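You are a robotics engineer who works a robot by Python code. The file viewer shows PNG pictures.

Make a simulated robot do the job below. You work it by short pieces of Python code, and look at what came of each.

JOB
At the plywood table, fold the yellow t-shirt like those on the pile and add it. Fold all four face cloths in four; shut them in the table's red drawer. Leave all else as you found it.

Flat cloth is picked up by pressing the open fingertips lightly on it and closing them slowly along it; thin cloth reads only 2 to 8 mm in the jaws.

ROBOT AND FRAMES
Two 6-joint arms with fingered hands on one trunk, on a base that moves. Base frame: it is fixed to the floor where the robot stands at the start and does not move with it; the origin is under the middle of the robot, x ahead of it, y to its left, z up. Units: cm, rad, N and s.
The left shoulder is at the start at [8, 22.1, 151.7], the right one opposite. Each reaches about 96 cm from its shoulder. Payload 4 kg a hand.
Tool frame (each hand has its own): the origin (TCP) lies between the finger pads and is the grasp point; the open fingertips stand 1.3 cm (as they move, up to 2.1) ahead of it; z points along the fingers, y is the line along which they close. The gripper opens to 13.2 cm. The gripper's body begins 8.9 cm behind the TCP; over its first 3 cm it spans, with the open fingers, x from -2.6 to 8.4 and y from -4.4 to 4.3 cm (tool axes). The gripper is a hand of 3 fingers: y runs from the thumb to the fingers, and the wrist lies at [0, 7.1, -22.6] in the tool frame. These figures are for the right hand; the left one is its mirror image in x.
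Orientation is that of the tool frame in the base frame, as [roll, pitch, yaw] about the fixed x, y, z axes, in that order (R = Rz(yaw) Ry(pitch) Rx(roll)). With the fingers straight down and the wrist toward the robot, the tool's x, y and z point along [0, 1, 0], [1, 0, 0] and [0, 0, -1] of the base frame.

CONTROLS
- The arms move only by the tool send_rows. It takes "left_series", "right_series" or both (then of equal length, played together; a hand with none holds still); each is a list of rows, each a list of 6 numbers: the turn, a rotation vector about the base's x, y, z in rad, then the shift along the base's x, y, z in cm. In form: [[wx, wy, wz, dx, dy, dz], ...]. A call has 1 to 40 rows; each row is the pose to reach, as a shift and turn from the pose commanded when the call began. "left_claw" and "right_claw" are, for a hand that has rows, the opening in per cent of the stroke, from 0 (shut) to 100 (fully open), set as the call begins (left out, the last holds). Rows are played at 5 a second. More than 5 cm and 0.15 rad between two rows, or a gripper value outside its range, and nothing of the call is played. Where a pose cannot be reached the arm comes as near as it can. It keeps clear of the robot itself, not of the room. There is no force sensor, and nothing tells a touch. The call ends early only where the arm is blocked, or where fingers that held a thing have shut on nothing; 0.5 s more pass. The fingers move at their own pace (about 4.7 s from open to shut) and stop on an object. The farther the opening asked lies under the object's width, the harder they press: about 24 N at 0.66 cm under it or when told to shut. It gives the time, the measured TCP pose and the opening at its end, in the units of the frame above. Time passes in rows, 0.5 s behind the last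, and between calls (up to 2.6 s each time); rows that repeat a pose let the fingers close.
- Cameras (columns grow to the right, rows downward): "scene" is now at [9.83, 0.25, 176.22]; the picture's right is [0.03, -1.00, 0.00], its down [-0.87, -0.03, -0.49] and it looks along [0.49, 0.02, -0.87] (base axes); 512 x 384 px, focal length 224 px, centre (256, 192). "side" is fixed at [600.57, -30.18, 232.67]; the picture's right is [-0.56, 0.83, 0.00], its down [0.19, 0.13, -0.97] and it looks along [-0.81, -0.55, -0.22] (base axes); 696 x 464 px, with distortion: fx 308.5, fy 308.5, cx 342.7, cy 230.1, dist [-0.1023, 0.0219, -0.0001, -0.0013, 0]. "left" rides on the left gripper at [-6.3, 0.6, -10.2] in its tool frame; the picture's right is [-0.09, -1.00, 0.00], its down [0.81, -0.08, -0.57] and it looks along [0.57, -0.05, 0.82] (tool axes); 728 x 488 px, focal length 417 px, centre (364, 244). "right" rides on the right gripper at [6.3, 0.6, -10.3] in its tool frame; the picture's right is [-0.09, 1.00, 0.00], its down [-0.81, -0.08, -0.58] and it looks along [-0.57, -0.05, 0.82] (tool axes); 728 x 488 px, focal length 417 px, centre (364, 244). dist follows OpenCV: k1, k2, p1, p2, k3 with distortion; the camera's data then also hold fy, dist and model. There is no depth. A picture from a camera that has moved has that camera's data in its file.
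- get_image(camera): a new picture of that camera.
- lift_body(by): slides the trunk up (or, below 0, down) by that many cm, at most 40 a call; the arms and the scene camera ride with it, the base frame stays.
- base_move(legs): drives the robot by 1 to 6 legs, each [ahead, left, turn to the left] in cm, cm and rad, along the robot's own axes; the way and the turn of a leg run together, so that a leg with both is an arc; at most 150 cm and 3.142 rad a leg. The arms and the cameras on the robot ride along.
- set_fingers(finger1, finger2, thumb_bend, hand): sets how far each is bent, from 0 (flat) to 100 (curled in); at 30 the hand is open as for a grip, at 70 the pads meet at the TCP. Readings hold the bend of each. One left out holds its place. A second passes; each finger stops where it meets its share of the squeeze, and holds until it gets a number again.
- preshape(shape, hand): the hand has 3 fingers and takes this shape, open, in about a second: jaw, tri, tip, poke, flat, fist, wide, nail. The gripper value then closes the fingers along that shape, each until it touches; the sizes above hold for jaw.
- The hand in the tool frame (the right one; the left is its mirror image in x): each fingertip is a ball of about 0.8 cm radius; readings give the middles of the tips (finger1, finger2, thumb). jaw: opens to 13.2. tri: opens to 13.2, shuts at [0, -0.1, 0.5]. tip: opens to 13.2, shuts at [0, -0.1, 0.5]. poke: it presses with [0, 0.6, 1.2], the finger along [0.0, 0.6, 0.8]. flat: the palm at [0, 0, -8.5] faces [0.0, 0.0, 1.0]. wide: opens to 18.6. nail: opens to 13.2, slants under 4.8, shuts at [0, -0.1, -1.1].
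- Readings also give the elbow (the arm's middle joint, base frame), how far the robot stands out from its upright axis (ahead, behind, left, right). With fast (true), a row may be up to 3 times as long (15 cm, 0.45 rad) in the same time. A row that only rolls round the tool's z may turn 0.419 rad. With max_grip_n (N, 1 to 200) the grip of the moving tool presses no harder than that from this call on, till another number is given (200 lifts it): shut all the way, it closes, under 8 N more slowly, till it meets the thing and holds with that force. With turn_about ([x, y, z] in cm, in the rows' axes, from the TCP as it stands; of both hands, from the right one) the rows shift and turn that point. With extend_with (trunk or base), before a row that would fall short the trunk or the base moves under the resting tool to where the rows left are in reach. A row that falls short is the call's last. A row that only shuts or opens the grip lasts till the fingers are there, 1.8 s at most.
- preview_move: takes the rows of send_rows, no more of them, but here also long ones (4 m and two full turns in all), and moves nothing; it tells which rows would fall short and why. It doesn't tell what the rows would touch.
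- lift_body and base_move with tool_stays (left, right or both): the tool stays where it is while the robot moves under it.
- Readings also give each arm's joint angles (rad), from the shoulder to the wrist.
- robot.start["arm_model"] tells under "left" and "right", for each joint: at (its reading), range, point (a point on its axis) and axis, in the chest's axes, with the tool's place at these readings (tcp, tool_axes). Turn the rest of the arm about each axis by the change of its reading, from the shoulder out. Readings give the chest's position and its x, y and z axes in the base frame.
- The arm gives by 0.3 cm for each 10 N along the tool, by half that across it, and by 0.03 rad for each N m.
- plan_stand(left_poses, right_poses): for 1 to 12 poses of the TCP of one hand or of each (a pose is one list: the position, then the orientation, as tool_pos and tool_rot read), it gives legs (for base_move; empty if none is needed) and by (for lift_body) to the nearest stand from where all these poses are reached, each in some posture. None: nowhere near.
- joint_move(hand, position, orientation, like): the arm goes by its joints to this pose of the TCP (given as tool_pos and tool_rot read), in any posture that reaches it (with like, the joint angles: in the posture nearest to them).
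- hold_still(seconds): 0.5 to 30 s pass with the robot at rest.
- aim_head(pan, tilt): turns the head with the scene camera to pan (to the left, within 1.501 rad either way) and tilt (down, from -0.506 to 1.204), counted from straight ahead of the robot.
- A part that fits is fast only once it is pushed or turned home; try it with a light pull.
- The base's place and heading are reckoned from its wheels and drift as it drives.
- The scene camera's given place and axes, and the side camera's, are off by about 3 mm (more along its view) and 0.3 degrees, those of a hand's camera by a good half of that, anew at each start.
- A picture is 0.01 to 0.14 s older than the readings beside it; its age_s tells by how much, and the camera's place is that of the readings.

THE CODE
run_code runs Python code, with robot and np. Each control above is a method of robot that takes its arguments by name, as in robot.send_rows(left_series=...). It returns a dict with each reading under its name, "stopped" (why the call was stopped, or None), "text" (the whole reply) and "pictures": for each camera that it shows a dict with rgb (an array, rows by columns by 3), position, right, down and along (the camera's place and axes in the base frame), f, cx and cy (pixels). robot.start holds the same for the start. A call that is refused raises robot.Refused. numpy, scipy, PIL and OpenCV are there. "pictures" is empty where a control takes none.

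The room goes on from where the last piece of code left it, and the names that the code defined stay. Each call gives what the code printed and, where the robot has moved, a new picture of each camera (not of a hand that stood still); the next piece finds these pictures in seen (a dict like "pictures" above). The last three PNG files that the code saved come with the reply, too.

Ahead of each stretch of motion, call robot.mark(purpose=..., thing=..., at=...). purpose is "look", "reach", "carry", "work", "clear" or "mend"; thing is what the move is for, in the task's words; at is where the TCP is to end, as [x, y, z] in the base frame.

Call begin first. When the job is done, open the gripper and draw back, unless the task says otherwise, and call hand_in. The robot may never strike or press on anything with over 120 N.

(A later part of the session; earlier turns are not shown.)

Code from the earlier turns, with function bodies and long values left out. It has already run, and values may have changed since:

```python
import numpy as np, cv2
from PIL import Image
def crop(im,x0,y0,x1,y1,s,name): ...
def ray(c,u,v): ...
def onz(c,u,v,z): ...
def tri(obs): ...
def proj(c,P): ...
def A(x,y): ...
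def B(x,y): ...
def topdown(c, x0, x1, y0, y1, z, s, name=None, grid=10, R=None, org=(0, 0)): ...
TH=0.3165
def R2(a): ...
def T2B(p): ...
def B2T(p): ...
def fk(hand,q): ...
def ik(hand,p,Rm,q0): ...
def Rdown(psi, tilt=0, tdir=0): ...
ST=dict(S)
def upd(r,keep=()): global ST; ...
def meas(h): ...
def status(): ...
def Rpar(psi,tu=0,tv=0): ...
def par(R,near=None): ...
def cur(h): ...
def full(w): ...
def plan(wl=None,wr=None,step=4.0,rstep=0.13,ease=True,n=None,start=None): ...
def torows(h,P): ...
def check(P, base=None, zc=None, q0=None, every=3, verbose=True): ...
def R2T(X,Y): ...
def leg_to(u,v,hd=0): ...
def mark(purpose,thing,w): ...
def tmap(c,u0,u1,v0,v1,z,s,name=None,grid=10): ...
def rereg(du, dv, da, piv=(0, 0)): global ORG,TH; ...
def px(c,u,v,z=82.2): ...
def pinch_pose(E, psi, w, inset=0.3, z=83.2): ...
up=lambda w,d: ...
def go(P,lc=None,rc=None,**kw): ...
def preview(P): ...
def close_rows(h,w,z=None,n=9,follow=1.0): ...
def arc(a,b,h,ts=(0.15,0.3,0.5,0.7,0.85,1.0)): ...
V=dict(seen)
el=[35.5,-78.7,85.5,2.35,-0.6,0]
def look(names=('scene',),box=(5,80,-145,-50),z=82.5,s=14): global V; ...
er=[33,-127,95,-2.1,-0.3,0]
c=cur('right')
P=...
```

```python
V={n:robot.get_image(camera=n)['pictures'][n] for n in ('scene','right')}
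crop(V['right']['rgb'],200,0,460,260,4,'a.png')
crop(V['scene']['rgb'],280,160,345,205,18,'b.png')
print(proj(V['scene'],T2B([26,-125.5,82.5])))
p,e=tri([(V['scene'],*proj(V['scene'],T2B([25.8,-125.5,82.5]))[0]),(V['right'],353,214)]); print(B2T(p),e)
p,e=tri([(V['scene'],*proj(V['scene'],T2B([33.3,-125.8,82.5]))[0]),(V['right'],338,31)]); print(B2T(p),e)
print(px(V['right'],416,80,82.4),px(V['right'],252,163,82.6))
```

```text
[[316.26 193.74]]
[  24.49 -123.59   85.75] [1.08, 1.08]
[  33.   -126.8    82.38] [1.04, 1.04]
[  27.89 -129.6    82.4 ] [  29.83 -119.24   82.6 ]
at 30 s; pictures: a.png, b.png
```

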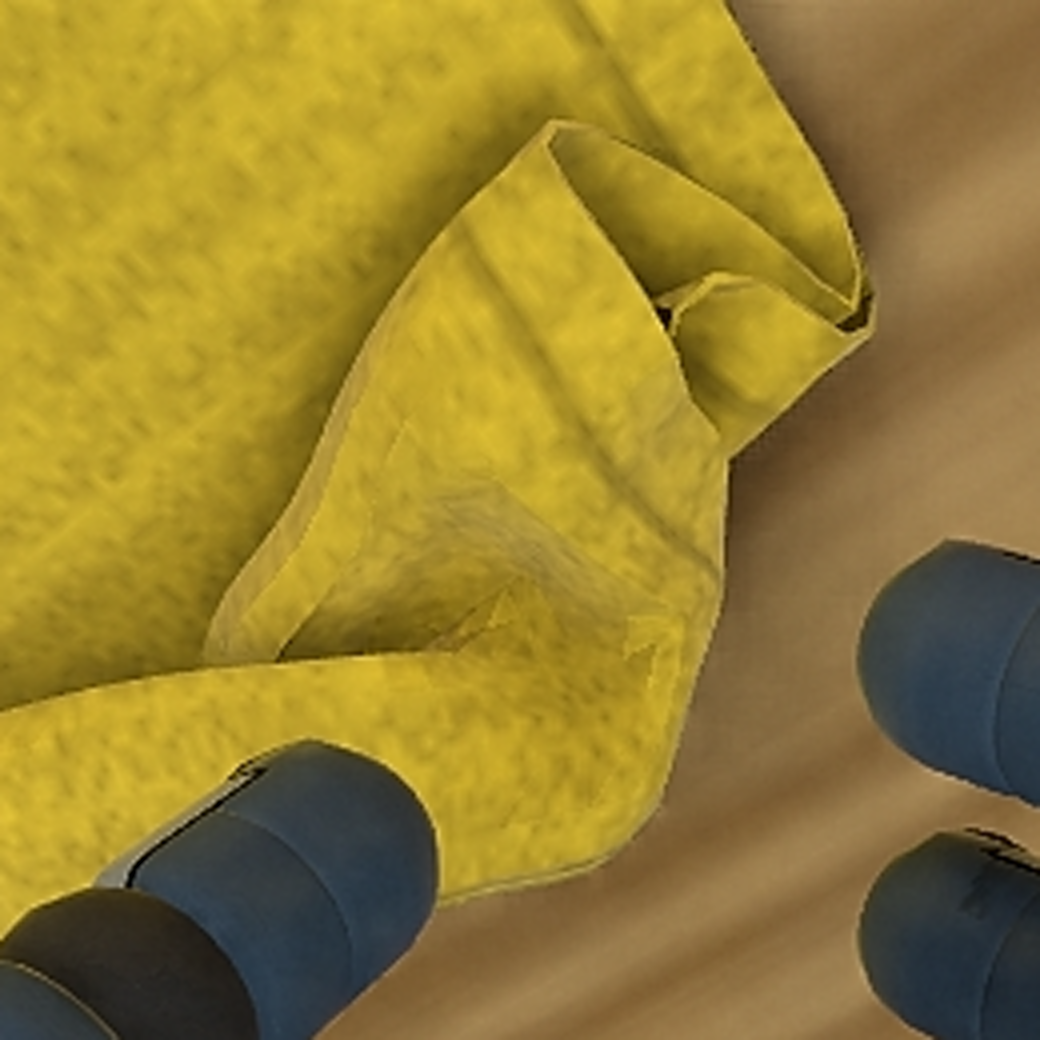

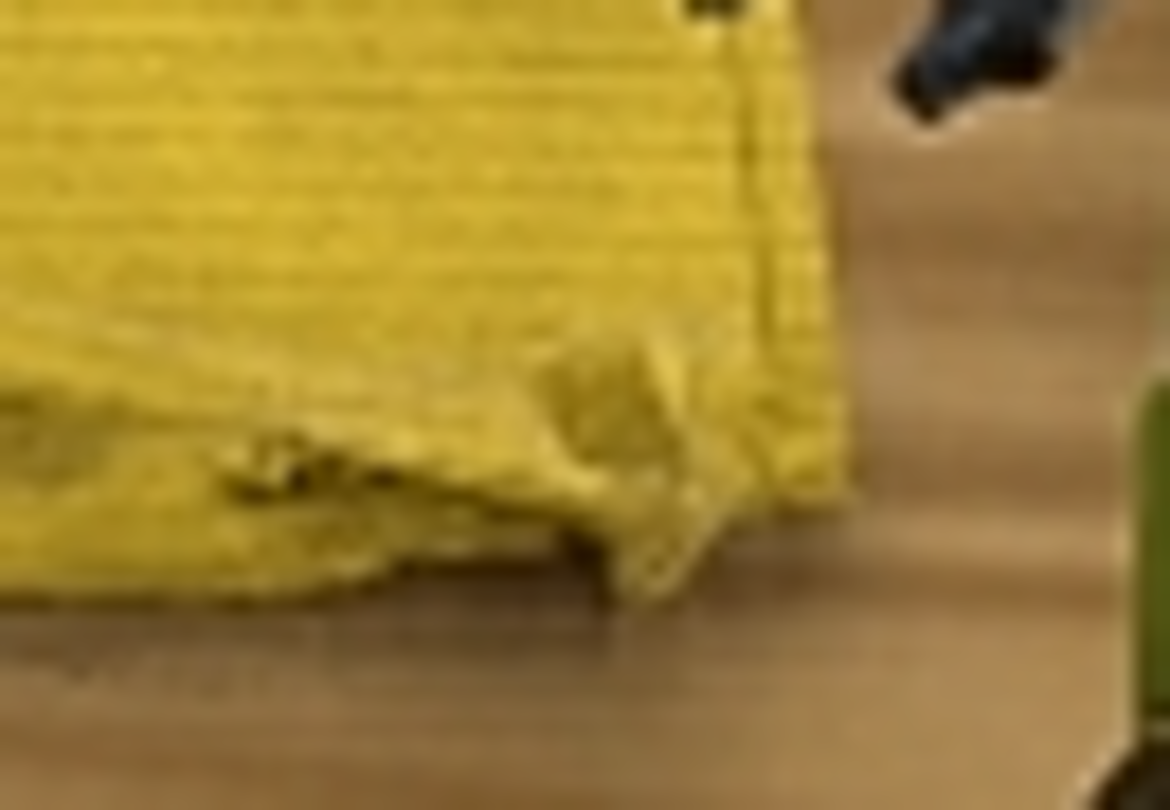

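```python
def lean(lam,d): return [lam*np.cos(d),lam*np.sin(d)]
def axis(w):
    R=Rpar(*w[3:]); return np.r_[R2(TH).T@R[:2,2],R[2,2]]
def back(w,d):
    w=full(w).copy(); w[:3]-=axis(w)*d; return w
def tips(w,op):
    R=Rpar(*w[3:]); hh=op/2+.85
    return np.array([B2T(T2B(w[:3])+R@np.array(t)) for t in ([1.2,hh,.5],[-1.2,hh,.5],[0,-hh,.42])])
g=np.array([26.0,-123.0,85.6,-2.55,*lean(0.75,0.45)])
print(tips(g,4))
Pa=plan(None,[[24,-126,96,-2.4,*lean(.4,.45)],back(g,5),g]); q=check(Pa,every=2); preview(Pa)
st={'left':cur('left'),'right':g}
wl=[[26,-78.7,95,2.5,0,0],[14,-78.7,93,2.55,0.15,0]]
wr=[[21,-126,87,-2.55,*lean(.65,.4)],[15.5,-128.5,86,-2.55,*lean(.45,.3)]]
Pb=plan(wl,wr,start=st); q=check(Pb,q0={'left':ST['left_joint angles'],'right':q['right']},every=3)
st={h:A[-1] for h,A in Pb.items()}
wl=[[24.4,-78.7,97,2.65,-.25,0],[33,-78.7,92,2.7,-.5,0],[36.5,-78.7,86,2.7,-.55,0]]
wr=[[24.4,-128.5,90.5,-2.55,-.3,0],[29.5,-128.5,88.5,-2.55,-.7,0],[31,-128.5,86,-2.55,-.8,0]]
Pc=plan(wl,wr,start=st); q=check(Pc,q0=q,every=3)
```

```text
[[  25.25 -125.13   83.43]
 [  23.99 -123.1    83.2 ]
 [  27.94 -121.62   87.22]]
r 0 [  32.29 -127.     95.15   -2.12   -0.26    0.01] [ 0.14  0.55  1.43  0.63 -1.87  2.28] e 0.00 m 0.14
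r 2 [  29.05 -126.87   95.68   -2.2    -0.08    0.04] [ 0.17  0.36  1.75  0.66 -1.79  2.31] e 0.00 m 0.22
r 4 [  25.99 -126.53   95.95   -2.29    0.13    0.1 ] [ 0.22  0.15  2.01  0.71 -1.62  2.3 ] e 0.00 m 0.39
r 6 [  24.12 -126.05   96.     -2.39    0.34    0.17] [ 0.28 -0.03  2.15  0.81 -1.39  2.23] e 0.00 m 0.42
r 8 [  23.32 -125.49   93.95   -2.49    0.54    0.26] [ 0.33 -0.2   2.13  1.02 -1.11  2.04] e 0.00 m 0.43
r 10 [  23.46 -124.07   88.06   -2.55    0.68    0.33] [ 0.33 -0.29  1.94  1.34 -0.9   1.69] e 0.00 m 0.62
r 12 [  26.   -123.     85.6    -2.55    0.68    0.33] [ 0.26 -0.23  1.82  1.37 -0.82  1.63] e 0.00 m 0.74
right n 13 worst 0.00 margin 0.14 maxdq 0.19 elbow z 100
every row is in reach
l 0 [ 35.28 -78.7   86.36   2.36  -0.56   0.  ] [ 0.11  0.82  0.66  0.46 -1.56  2.36] e 0.00 m 0.45
l 3 [ 31.72 -78.7   92.56   2.44  -0.23   0.  ] [ 0.13  0.44  1.54  0.47 -1.69  2.49] e 0.00 m 0.32
l 6 [ 21.63 -78.7   94.75   2.53   0.08   0.  ] [ 0.18  0.03  2.15  0.49 -1.56  2.48] e 0.00 m 0.41
l 9 [ 14.   -78.7   93.     2.55   0.15   0.  ] [ 0.24 -0.25  2.35  0.53 -1.45  2.4 ] e 0.00 m 0.22
left n 10 worst 0.00 margin 0.22 maxdq 0.32 elbow z 100
r 0 [  25.85 -123.13   85.76   -2.55    0.68    0.33] [ 0.27 -0.23  1.83  1.37 -0.83  1.63] e 0.00 m 0.74
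r 3 [  23.87 -124.43   86.72   -2.55    0.65    0.3 ] [ 0.32 -0.27  1.91  1.3  -0.89  1.69] e 0.00 m 0.66
r 6 [  18.93 -127.     86.79   -2.55    0.54    0.21] [ 0.41 -0.35  2.05  1.12 -1.01  1.8 ] e 0.00 m 0.52
r 9 [  15.5  -128.5    86.     -2.55    0.43    0.13] [ 0.44 -0.39  2.12  0.97 -1.1   1.89] e 0.00 m 0.44
right n 10 worst 0.00 margin 0.44 maxdq 0.08 elbow z 100
l 0 [ 14.39 -78.7   93.63   2.56   0.13   0.  ] [ 0.23 -0.21  2.35  0.51 -1.49  2.43] e 0.00 m 0.22
l 3 [ 18.46 -78.7   96.51   2.6   -0.04   0.  ] [ 0.17  0.04  2.22  0.43 -1.72  2.63] e 0.00 m 0.28
l 6 [ 24.56 -78.7   97.     2.65  -0.26   0.  ] [ 0.12  0.31  1.89  0.36 -1.84  2.74] e 0.00 m 0.16
l 9 [ 32.46 -78.7   92.51   2.7   -0.49   0.  ] [ 0.09  0.6   1.27  0.3  -1.73  2.75] e 0.00 m 0.25
l 12 [ 36.5  -78.7   86.     2.7   -0.55   0.  ] [ 0.08  0.8   0.71  0.29 -1.44  2.67] e 0.00 m 0.33
left n 13 worst 0.00 margin 0.16 maxdq 0.27 elbow z 100
r 0 [  15.98 -128.5    86.53   -2.55    0.39    0.12] [ 0.41 -0.36  2.13  0.9  -1.13  1.97] e 0.00 m 0.43
r 3 [  19.89 -128.5    89.49   -2.55    0.07    0.04] [ 0.24 -0.06  2.08  0.55 -1.46  2.4 ] e 0.00 m 0.49
r 6 [  24.51 -128.5    90.5    -2.55   -0.31    0.  ] [ 0.16  0.29  1.72  0.42 -1.75  2.58] e 0.00 m 0.25
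r 9 [  29.24 -128.5    88.71   -2.55   -0.68    0.  ] [ 0.12  0.64  1.04  0.36 -1.79  2.61] e 0.00 m 0.22
r 12 [  31.   -128.5    86.     -2.55   -0.8     0.  ] [ 0.11  0.89  0.46  0.34 -1.58  2.55] e 0.00 m 0.42
right n 13 worst 0.00 margin 0.19 maxdq 0.28 elbow z 100
at 30 s; pictures: scene, side
```

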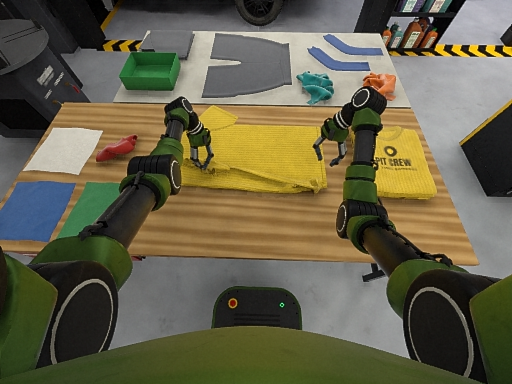

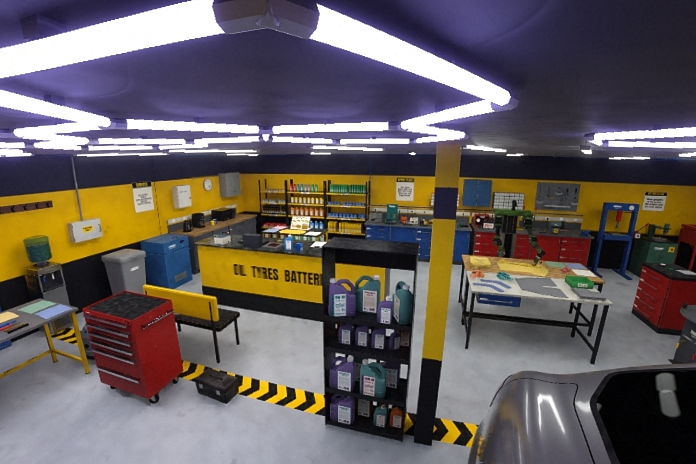

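```python
Vp=V['right']
mark('mend','yellow t-shirt',g)
Pa=plan(None,[[24,-126,96,-2.4,*lean(.4,.45)],back(g,4)])
r=go(Pa,rc=30); status()
```

```text
t 32.5 base(T) [ -28.54 -102.85] -0.003 chest z 137.65
left T [ 35.41 -78.76  85.48] psi 2.34 tilt [-0.6 -0. ] w 0.0 dz cmd -0.02 q [ 0.11  0.87  0.53  0.47 -1.53  2.34]
right T [  23.51 -124.18   88.59] psi -2.55 tilt [0.67 0.33] w 3.92 dz cmd 0.06 q [ 0.35 -0.29  1.97  1.33 -0.93  1.7 ]
at 33 s; pictures: scene, right, side
```

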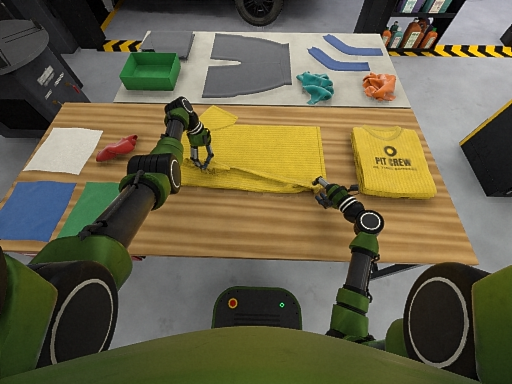

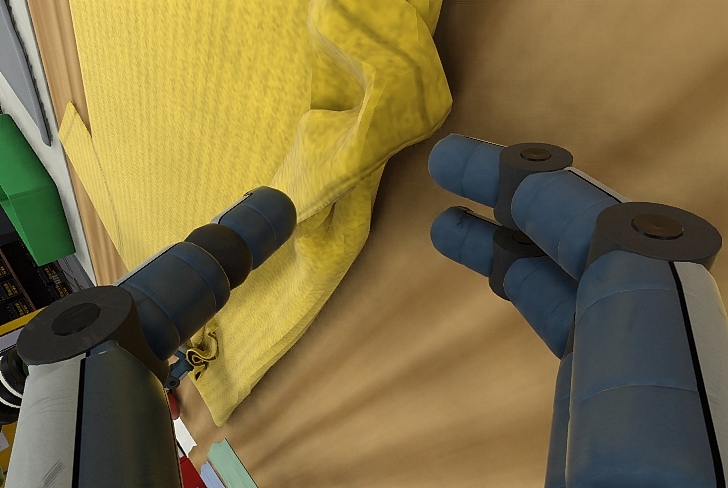

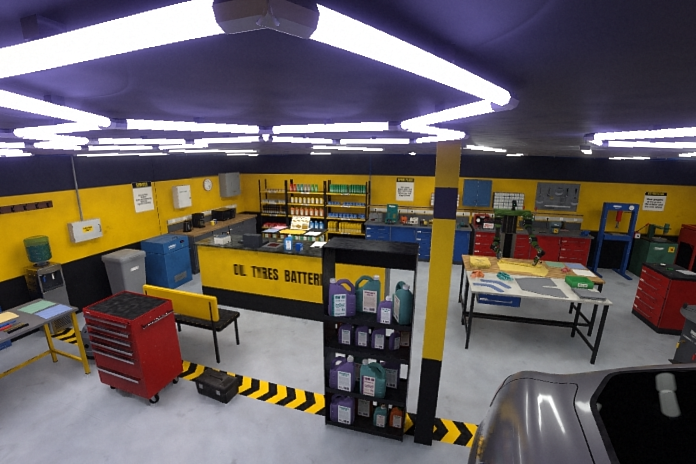

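```python
Vq=seen['right']
crop(Vq['rgb'],260,0,520,260,4,'a.png')
for a_,b_ in [((351,216),(441,126)),((363,203),(452,104)),((310,226),(388,156))]:
    p,e=tri([(Vp,*a_),(Vq,*b_)]); print(B2T(p),e)
def mark_pts(c,pts,name,s=1):
    im=c['rgb'].copy()
    for i,p in enumerate(pts):
        u,v=proj(c,T2B(p))[0]; cv2.circle(im,(int(u),int(v)),4,(255,0,0),1); cv2.putText(im,str(i),(int(u)+5,int(v)),0,.4,(255,0,0),1)
    Image.fromarray(cv2.resize(im,None,fx=s,fy=s)).save(name)
mark_pts(Vq,list(tips(g,4))+[g[:3]],'b.png',1.5)
```

```text
[  24.76 -123.66   84.6 ] [1.6, 1.6]
[  24.88 -124.62   84.46] [1.45, 1.45]
[  25.96 -121.15   84.6 ] [1.48, 1.48]
at 33 s; pictures: a.png, b.png
```

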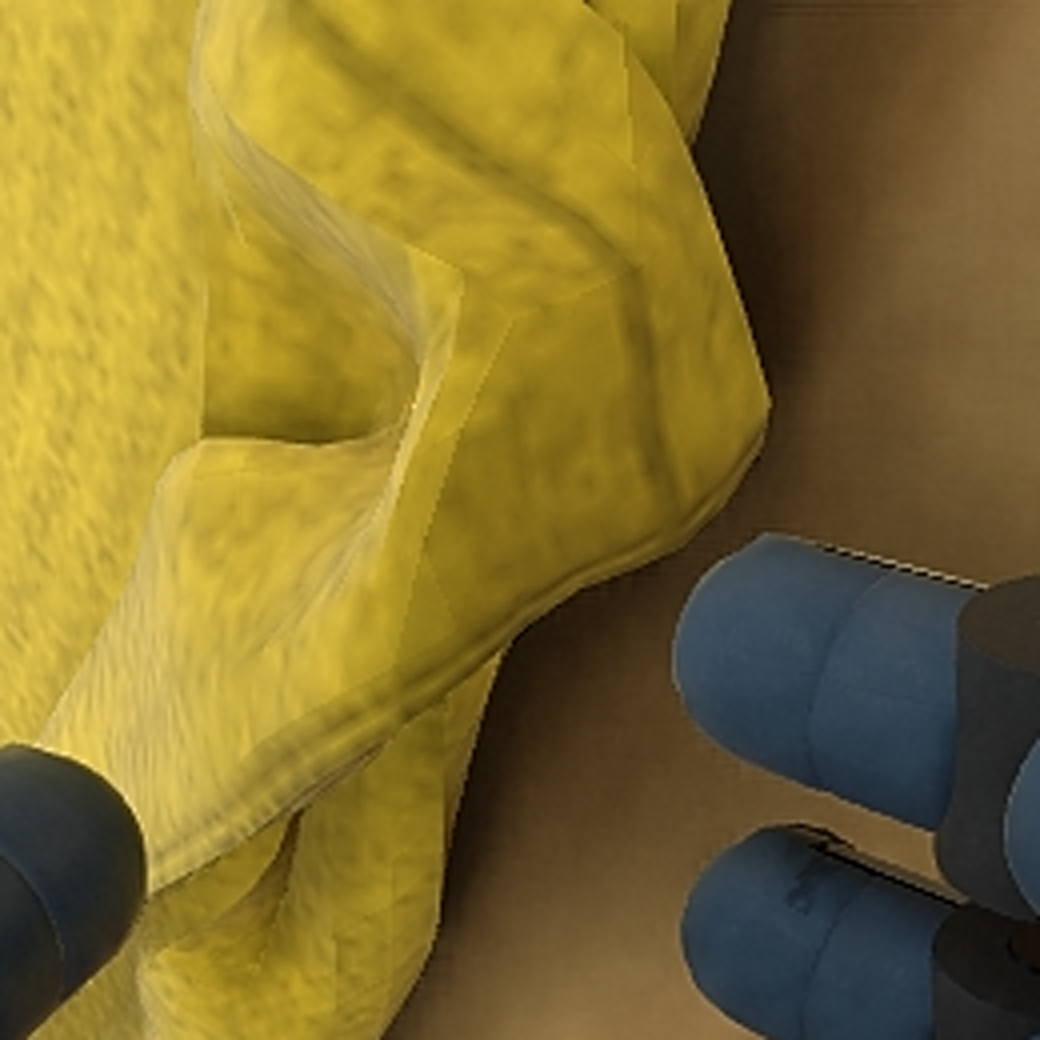

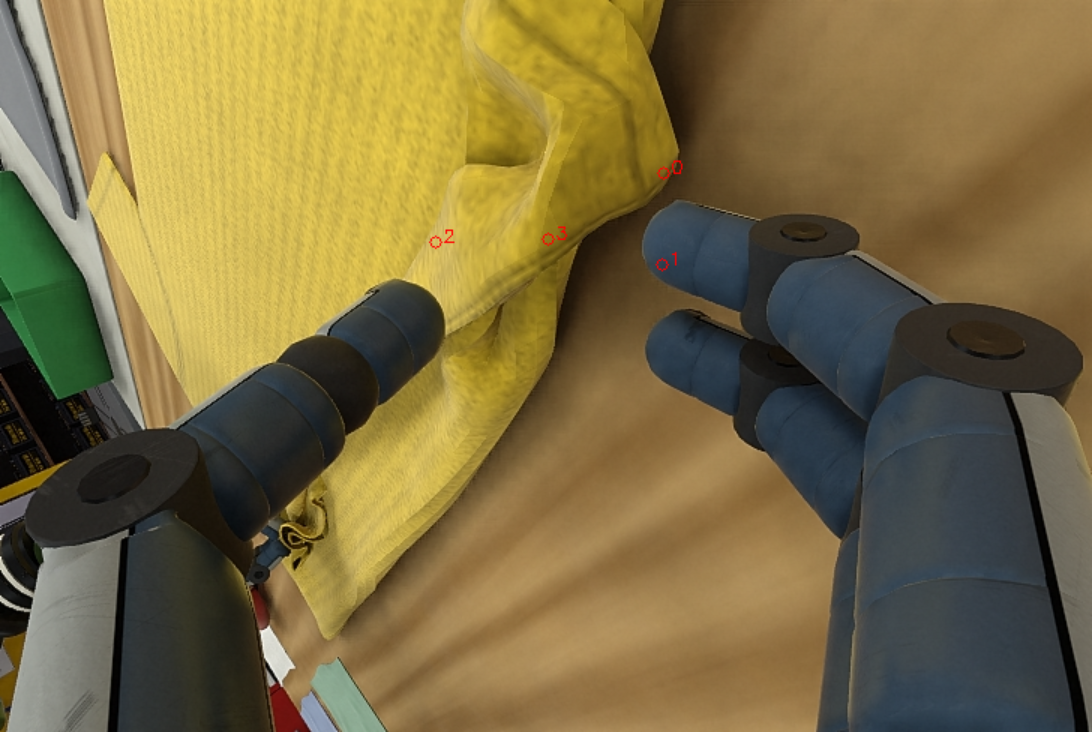

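```python
s_=V['scene']
for a_,b_ in [((280+650/18,160+598/18),(452,104)),((280+650/18,160+598/18),(441,126)),((280+850/18,160+497/18),(443,0))]:
    p,e=tri([(s_,*a_),(Vq,*b_)]); print(B2T(p),e)
for z in (82.5,83,84,85,86): print(z,px(Vq,452,104,z),px(Vq,388,156,z),px(Vq,375,70,z),'|',px(Vp,351,216,z),px(Vp,382,120,z))
print(B2T(Vq['position']),B2T(Vp['position']))
```

```text
[  25.65 -125.34   82.98] [0.28, 0.28]
[  25.12 -125.04   83.99] [0.25, 0.25]
[  26.31 -128.94   86.2 ] [0.44, 0.44]
82.5 [  25.53 -125.19   82.5 ] [  26.74 -121.3    82.5 ] [  29.21 -123.92   82.5 ] | [  21.92 -120.92   82.5 ] [  27.08 -126.83   82.5 ]
83 [  25.34 -125.47   83.  ] [  26.5  -121.72   83.  ] [  28.88 -124.24   83.  ] | [  22.38 -121.16   83.  ] [  27.42 -126.92   83.  ]
84 [  24.95 -126.02   84.  ] [  26.03 -122.55   84.  ] [  28.23 -124.88   84.  ] | [  23.31 -121.62   84.  ] [  28.1 -127.1   84. ]
85 [  24.56 -126.57   85.  ] [  25.55 -123.39   85.  ] [  27.57 -125.53   85.  ] | [  24.23 -122.09   85.  ] [  28.77 -127.29   85.  ]
86 [  24.18 -127.12   86.  ] [  25.08 -124.22   86.  ] [  26.92 -126.17   86.  ] | [  25.16 -122.56   86.  ] [  29.44 -127.47   86.  ]
[  20.22 -132.77   96.24] [  41.03 -130.61  103.19]
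at 33 s; pictures: none, as the robot has not moved
```

```python
g=np.array([26.6,-122.7,85.75,-2.55,*lean(0.8,0.42)])
print(tips(g,3.2))
P=plan(None,[back(g,2.5)+[-.4,0,-.3,0,0,0],g],step=1.5)
r=go(P,rc=24); status()
```

```text
[[  26.17 -124.64   83.82]
 [  24.95 -122.6    83.52]
 [  28.24 -121.51   87.19]]
t 34.0 base(T) [ -28.54 -102.85] -0.003 chest z 137.65
left T [ 35.41 -78.76  85.47] psi 2.34 tilt [-0.6 -0. ] w 0.0 dz cmd -0.03 q [ 0.11  0.87  0.53  0.47 -1.53  2.34]
right T [  26.62 -122.62   85.8 ] psi -2.55 tilt [0.73 0.33] w 3.24 dz cmd 0.05 q [ 0.27 -0.24  1.81  1.46 -0.81  1.52]
at 34 s; pictures: scene, right, side
```

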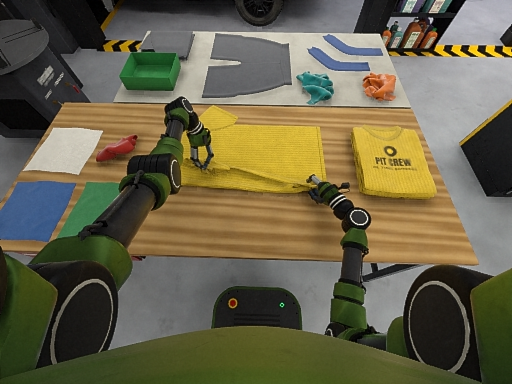

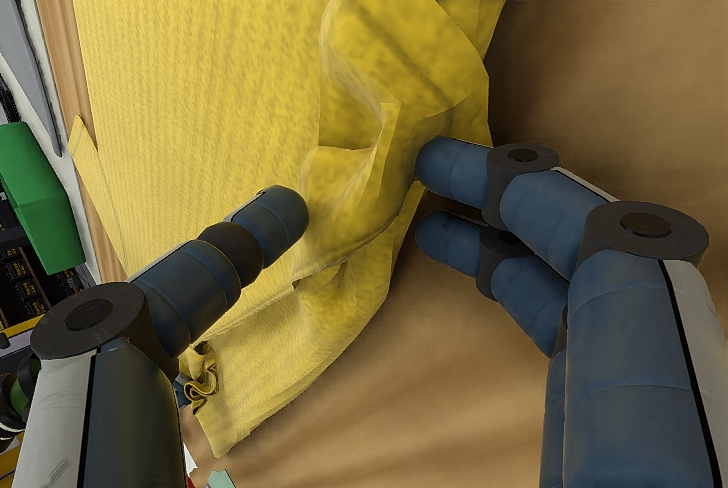

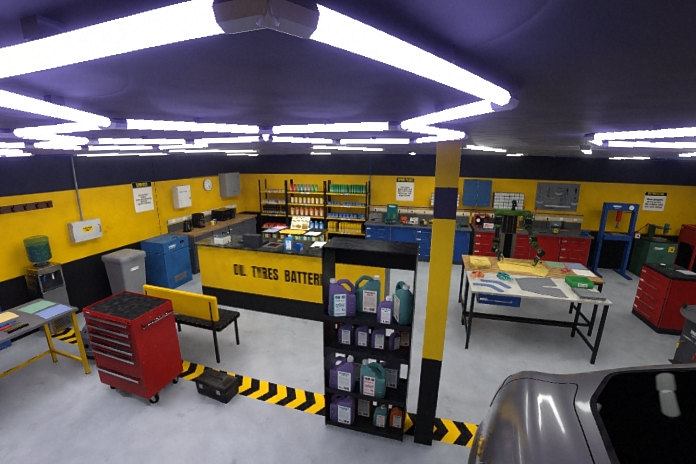

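```python
c=cur('right')
r=go({'right':np.array([c+[0.04*k,0,-0.05*k,0,0,0] for k in range(1,8)])},rc=0); status()
crop(r['pictures']['right']['rgb'],200,50,540,350,3,'b.png')
wl=[[26,-78.7,94,2.5,0,0],[14,-78.7,92,2.55,0.15,0]]
wr=[[21.5,-124.5,86.5,-2.55,*lean(.65,.4)],[17,-126,86,-2.55,*lean(.5,.3)]]
P=plan(wl,wr,step=3); mark('mend','yellow t-shirt',wr[-1])
if not r['bad'] and preview(P): r=go(P)
status(); look()
```

```text
t 37.8 base(T) [ -28.54 -102.85] -0.003 chest z 137.65
left T [ 35.42 -78.77  85.47] psi 2.34 tilt [-0.6 -0. ] w 0.0 dz cmd -0.03 q [ 0.11  0.87  0.53  0.47 -1.53  2.34]
right T [  26.92 -122.67   85.45] psi -2.55 tilt [0.73 0.33] w 0.0 dz cmd 0.05 q [ 0.27 -0.23  1.79  1.47 -0.81  1.51]
Traceback (most recent call last):
  File "code29", line 4, in <module>
    crop(r['pictures']['right']['rgb'],200,50,540,350,3,'b.png')
         ~~~~~~~~~~~~~^^^^^^^^^
KeyError: 'right'
at 38 s; pictures: scene, right, side
```

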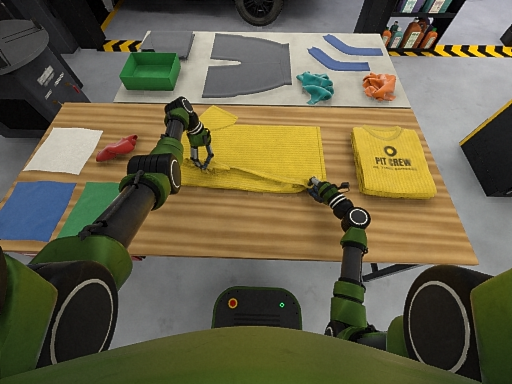

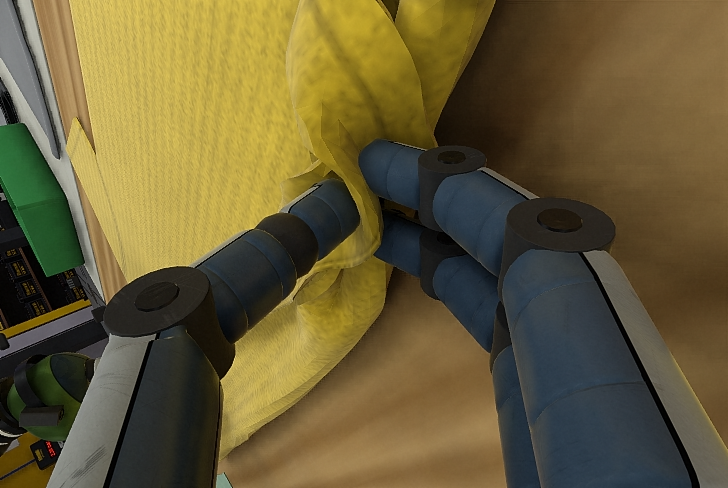

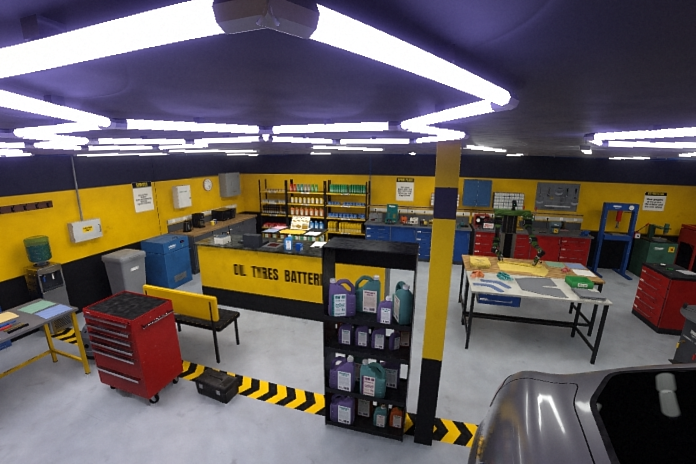

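```python
wl=[[26,-78.7,94,2.5,0,0],[13,-78.7,91.5,2.55,0.15,0]]
wr=[[21.5,-124.3,86.3,-2.55,*lean(.65,.4)],[16.3,-125.6,85.5,-2.55,*lean(.5,.3)]]
P=plan(wl,wr,step=3); mark('mend','yellow t-shirt',wr[-1])
if preview(P): r=go(P)
status(); look()
```

```text
right hand would fall short: row 11, 12 (row 11: the arm would meet the robot's body; short by 0.9 cm and 0.035 rad; the last pose is in reach with the trunk moved by -10.0 cm; with extend_with the robot looks for a place from which the rows are in reach)
t 37.8 base(T) [ -28.54 -102.85] -0.003 chest z 137.65
left T [ 35.42 -78.77  85.47] psi 2.34 tilt [-0.6 -0. ] w 0.0 dz cmd -0.03 q [ 0.11  0.87  0.53  0.47 -1.53  2.34]
right T [  26.92 -122.67   85.45] psi -2.55 tilt [0.73 0.33] w 0.0 dz cmd 0.05 q [ 0.27 -0.23  1.79  1.47 -0.81  1.51]
at 38 s; pictures: scene, side, a.png
```

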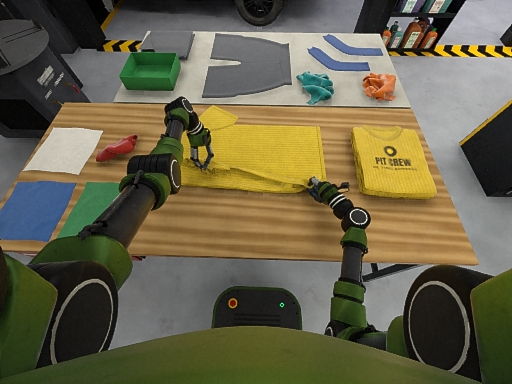

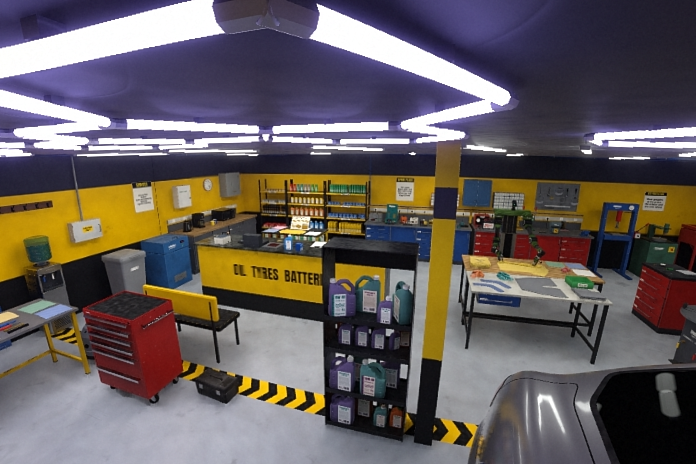

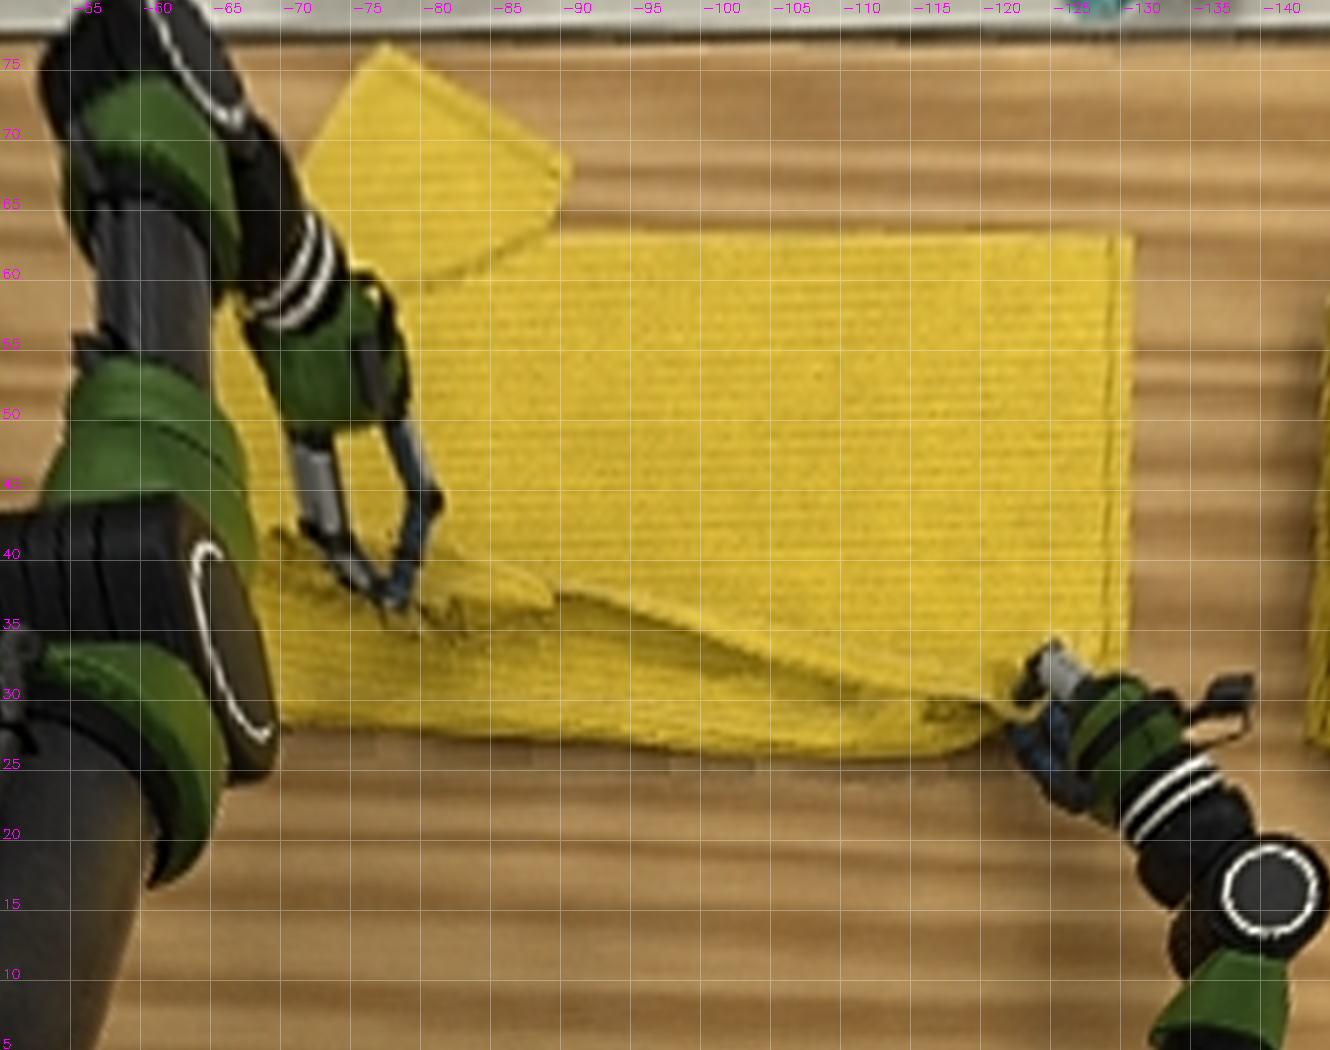

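```python
wr=[[21.5,-124.3,86.3,-2.55,*lean(.58,.3)],[16.3,-125.6,85.5,-2.55,*lean(.33,.1)]]
P=plan(wl,wr,step=3)
if preview(P): r=go(P)
status(); look()
```

```text
every row is in reach
t 41.4 base(T) [ -28.54 -102.85] -0.003 chest z 137.65
left T [ 12.96 -78.71  91.4 ] psi 2.54 tilt [0.15 0.  ] w 0.0 dz cmd -0.10 q [ 0.24 -0.3   2.35  0.53 -1.4   2.36]
right T [  16.29 -125.54   85.53] psi -2.55 tilt [0.32 0.03] w 0.0 dz cmd 0.03 q [ 0.22 -0.36  2.15  0.67 -1.03  2.15]
at 41 s; pictures: scene, right, left, side, a.png
```

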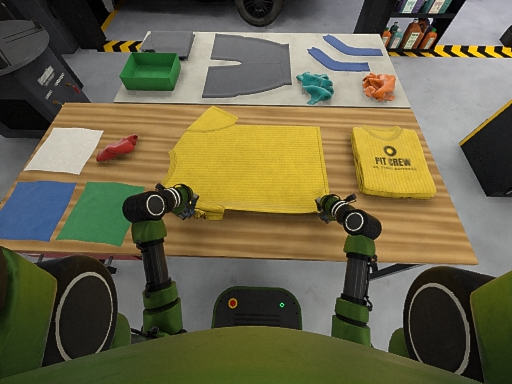

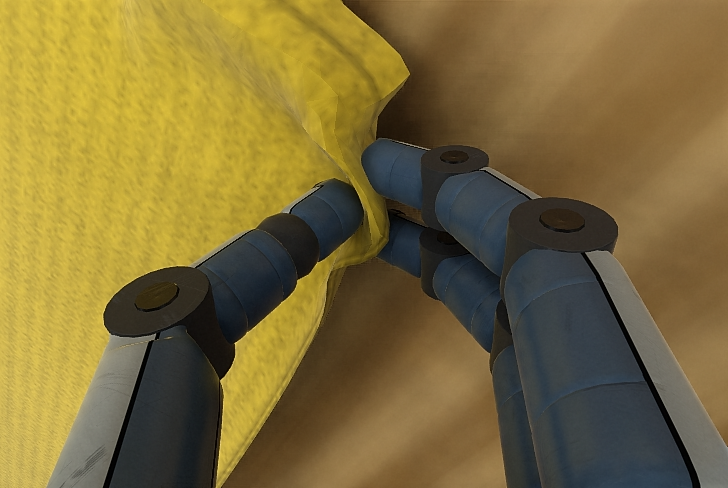

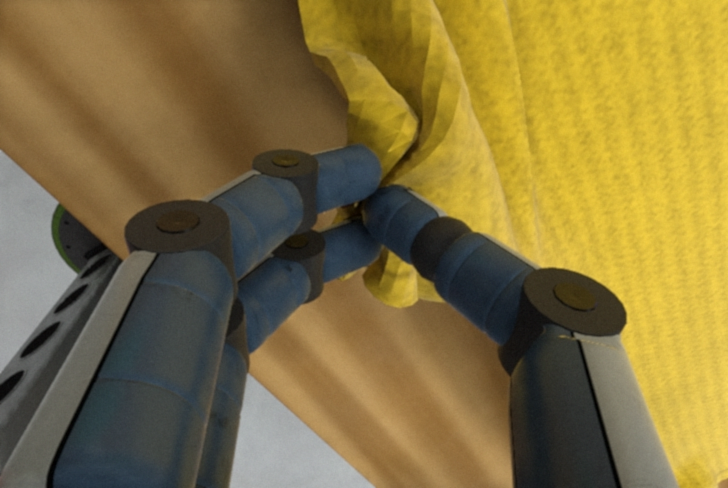

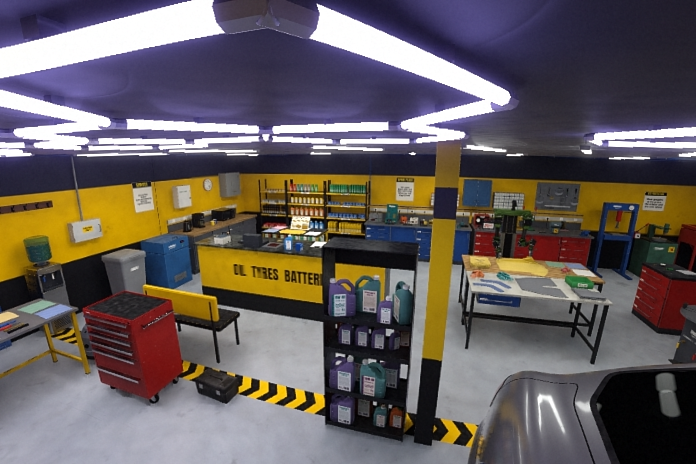

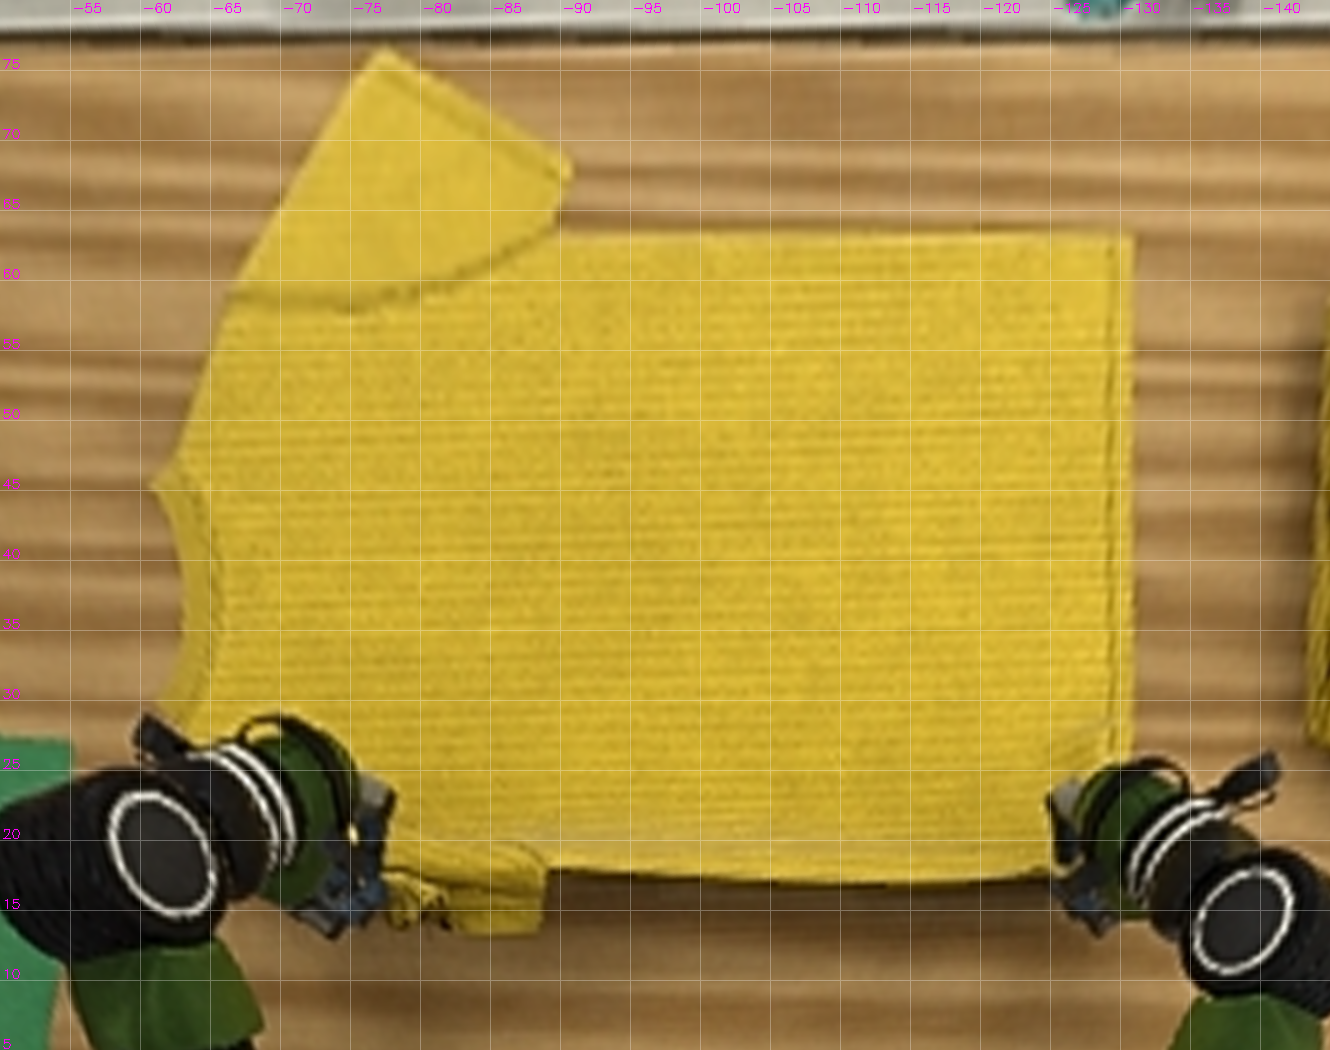

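```python
wl=[[22.5,-78.7,96,2.65,-.2,0],[30,-78.7,92.5,2.7,-.5,0],[34,-78.7,86.5,2.7,-.65,0]]
wr=[[22,-125.6,89,-2.55,-.25,0],[27,-125.6,88,-2.55,-.7,0],[29,-125.6,86,-2.55,-.88,0]]
P=plan(wl,wr,step=3); mark('work','yellow t-shirt',wl[-1])
if preview(P): r=go(P)
status(); look()
```

```text
every row is in reach
t 44.6 base(T) [ -28.54 -102.85] -0.003 chest z 137.65
left T [ 34.04 -78.69  86.4 ] psi 2.69 tilt [-0.65  0.  ] w 0.0 dz cmd -0.10 q [ 0.08  0.75  0.81  0.28 -1.57  2.71]
right T [  29.1  -125.55   85.98] psi -2.55 tilt [-0.88  0.  ] w 0.0 dz cmd -0.02 q [ 0.07  0.81  0.59  0.35 -1.69  2.63]
at 45 s; pictures: scene, right, left, side, a.png
```

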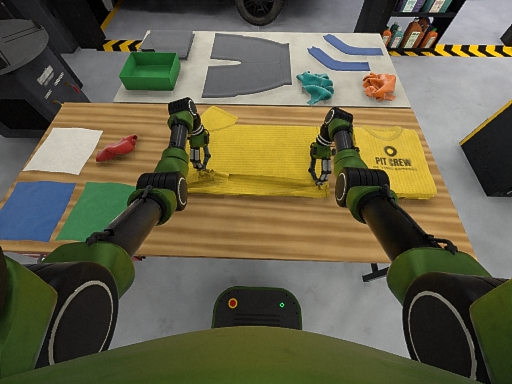

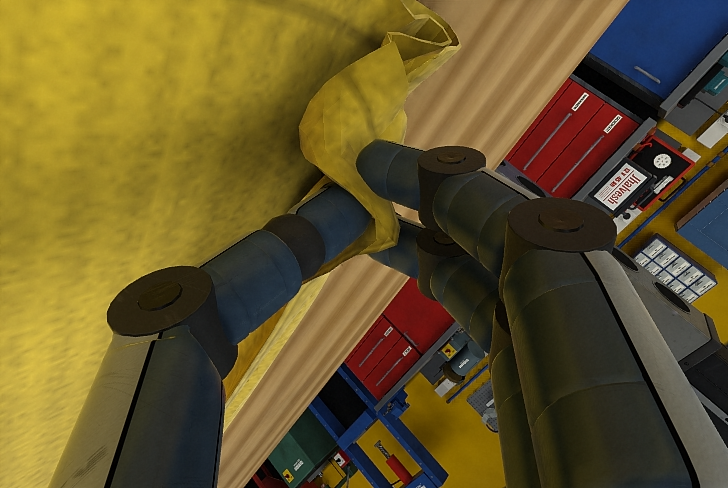

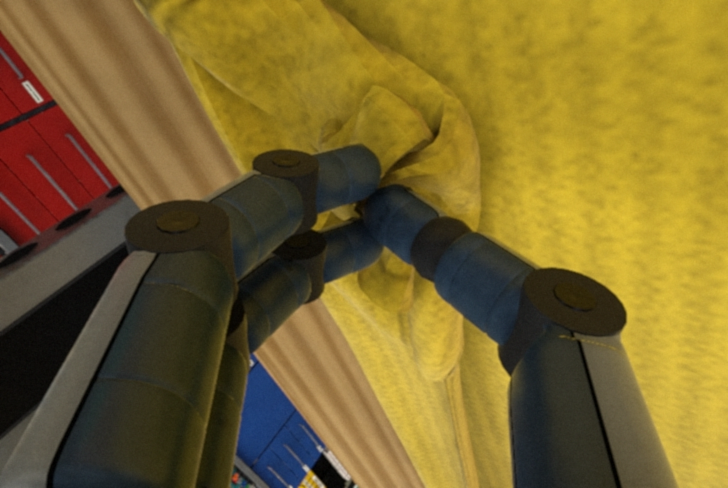

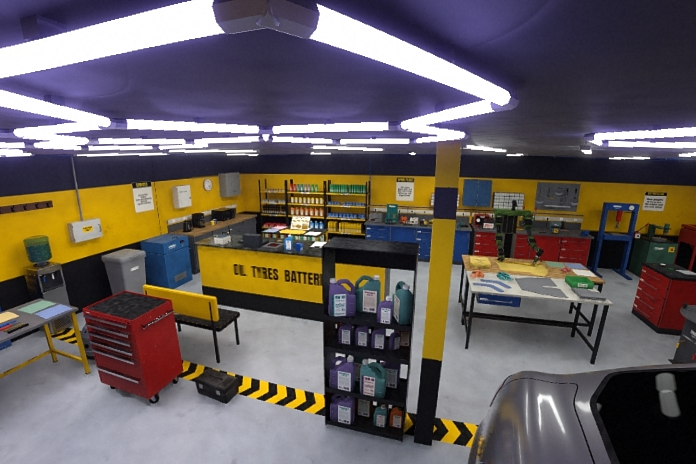

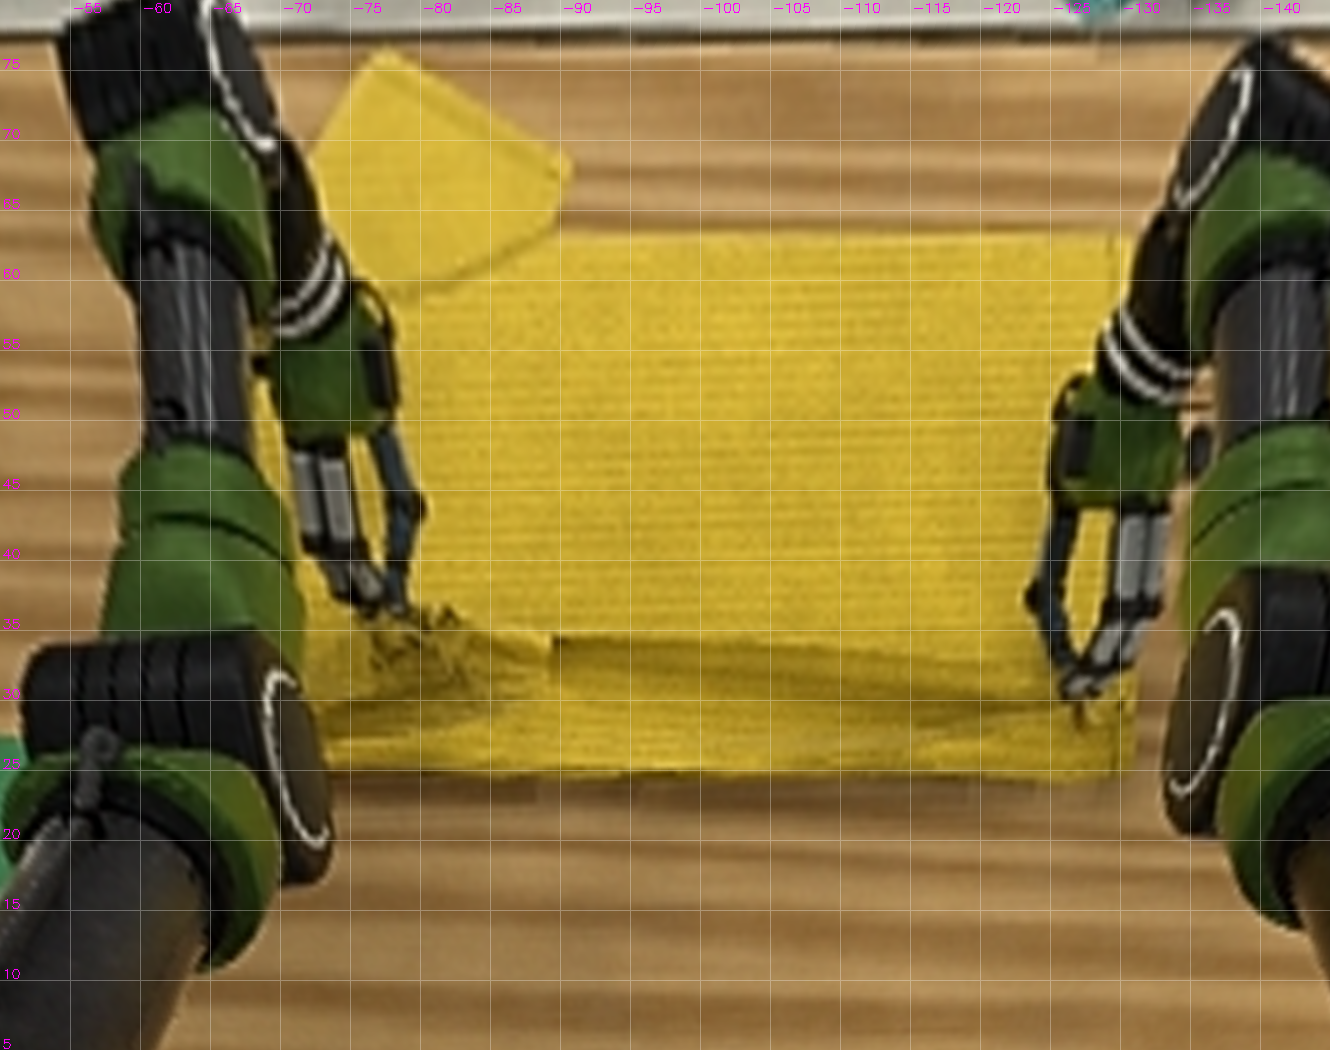

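```python
P=plan([[35,-78.7,85.2,2.7,-.62,0]],[[30,-125.7,85,-2.55,-.85,0]],step=1)
mark('work','yellow t-shirt',[44,-78.7,84.7])
r=go(P)
a=cur('left'); b=cur('right')
pre={'left':np.array([a+[.2*k,0,0,0,0,0] for k in (1,2,3)]),'right':np.array([b+[.2*k,0,0,0,0,0] for k in (1,2,3)])}
st={h:A[-1] for h,A in pre.items()}
Q=plan([[39,-79,84.8,2.7,-.3,0],[45,-79,84.6,2.7,0,0]],[[33,-126.5,84.6,-2.6,-.4,0],[38,-127,84.3,-2.7,0,0]],step=1.6,start=st)
P={h:np.vstack([pre[h],Q[h]]) for h in Q}
if preview(P): r=go(P,lc=20,rc=20)
status(); look()
```

```text
every row is in reach
t 50.6 base(T) [ -28.54 -102.85] -0.003 chest z 137.65
left T [ 44.98 -79.01  84.47] psi 2.69 tilt [0.   0.01] w 2.59 dz cmd -0.13 q [ 0.08  0.59  1.04  0.38 -1.04  2.52]
right T [  38.03 -126.97   84.3 ] psi -2.70 tilt [-0.  0.] w 2.78 dz cmd 0.00 q [ 0.1   0.38  1.38  0.37 -1.16  2.56]
at 51 s; pictures: scene, right, left, side, a.png
```

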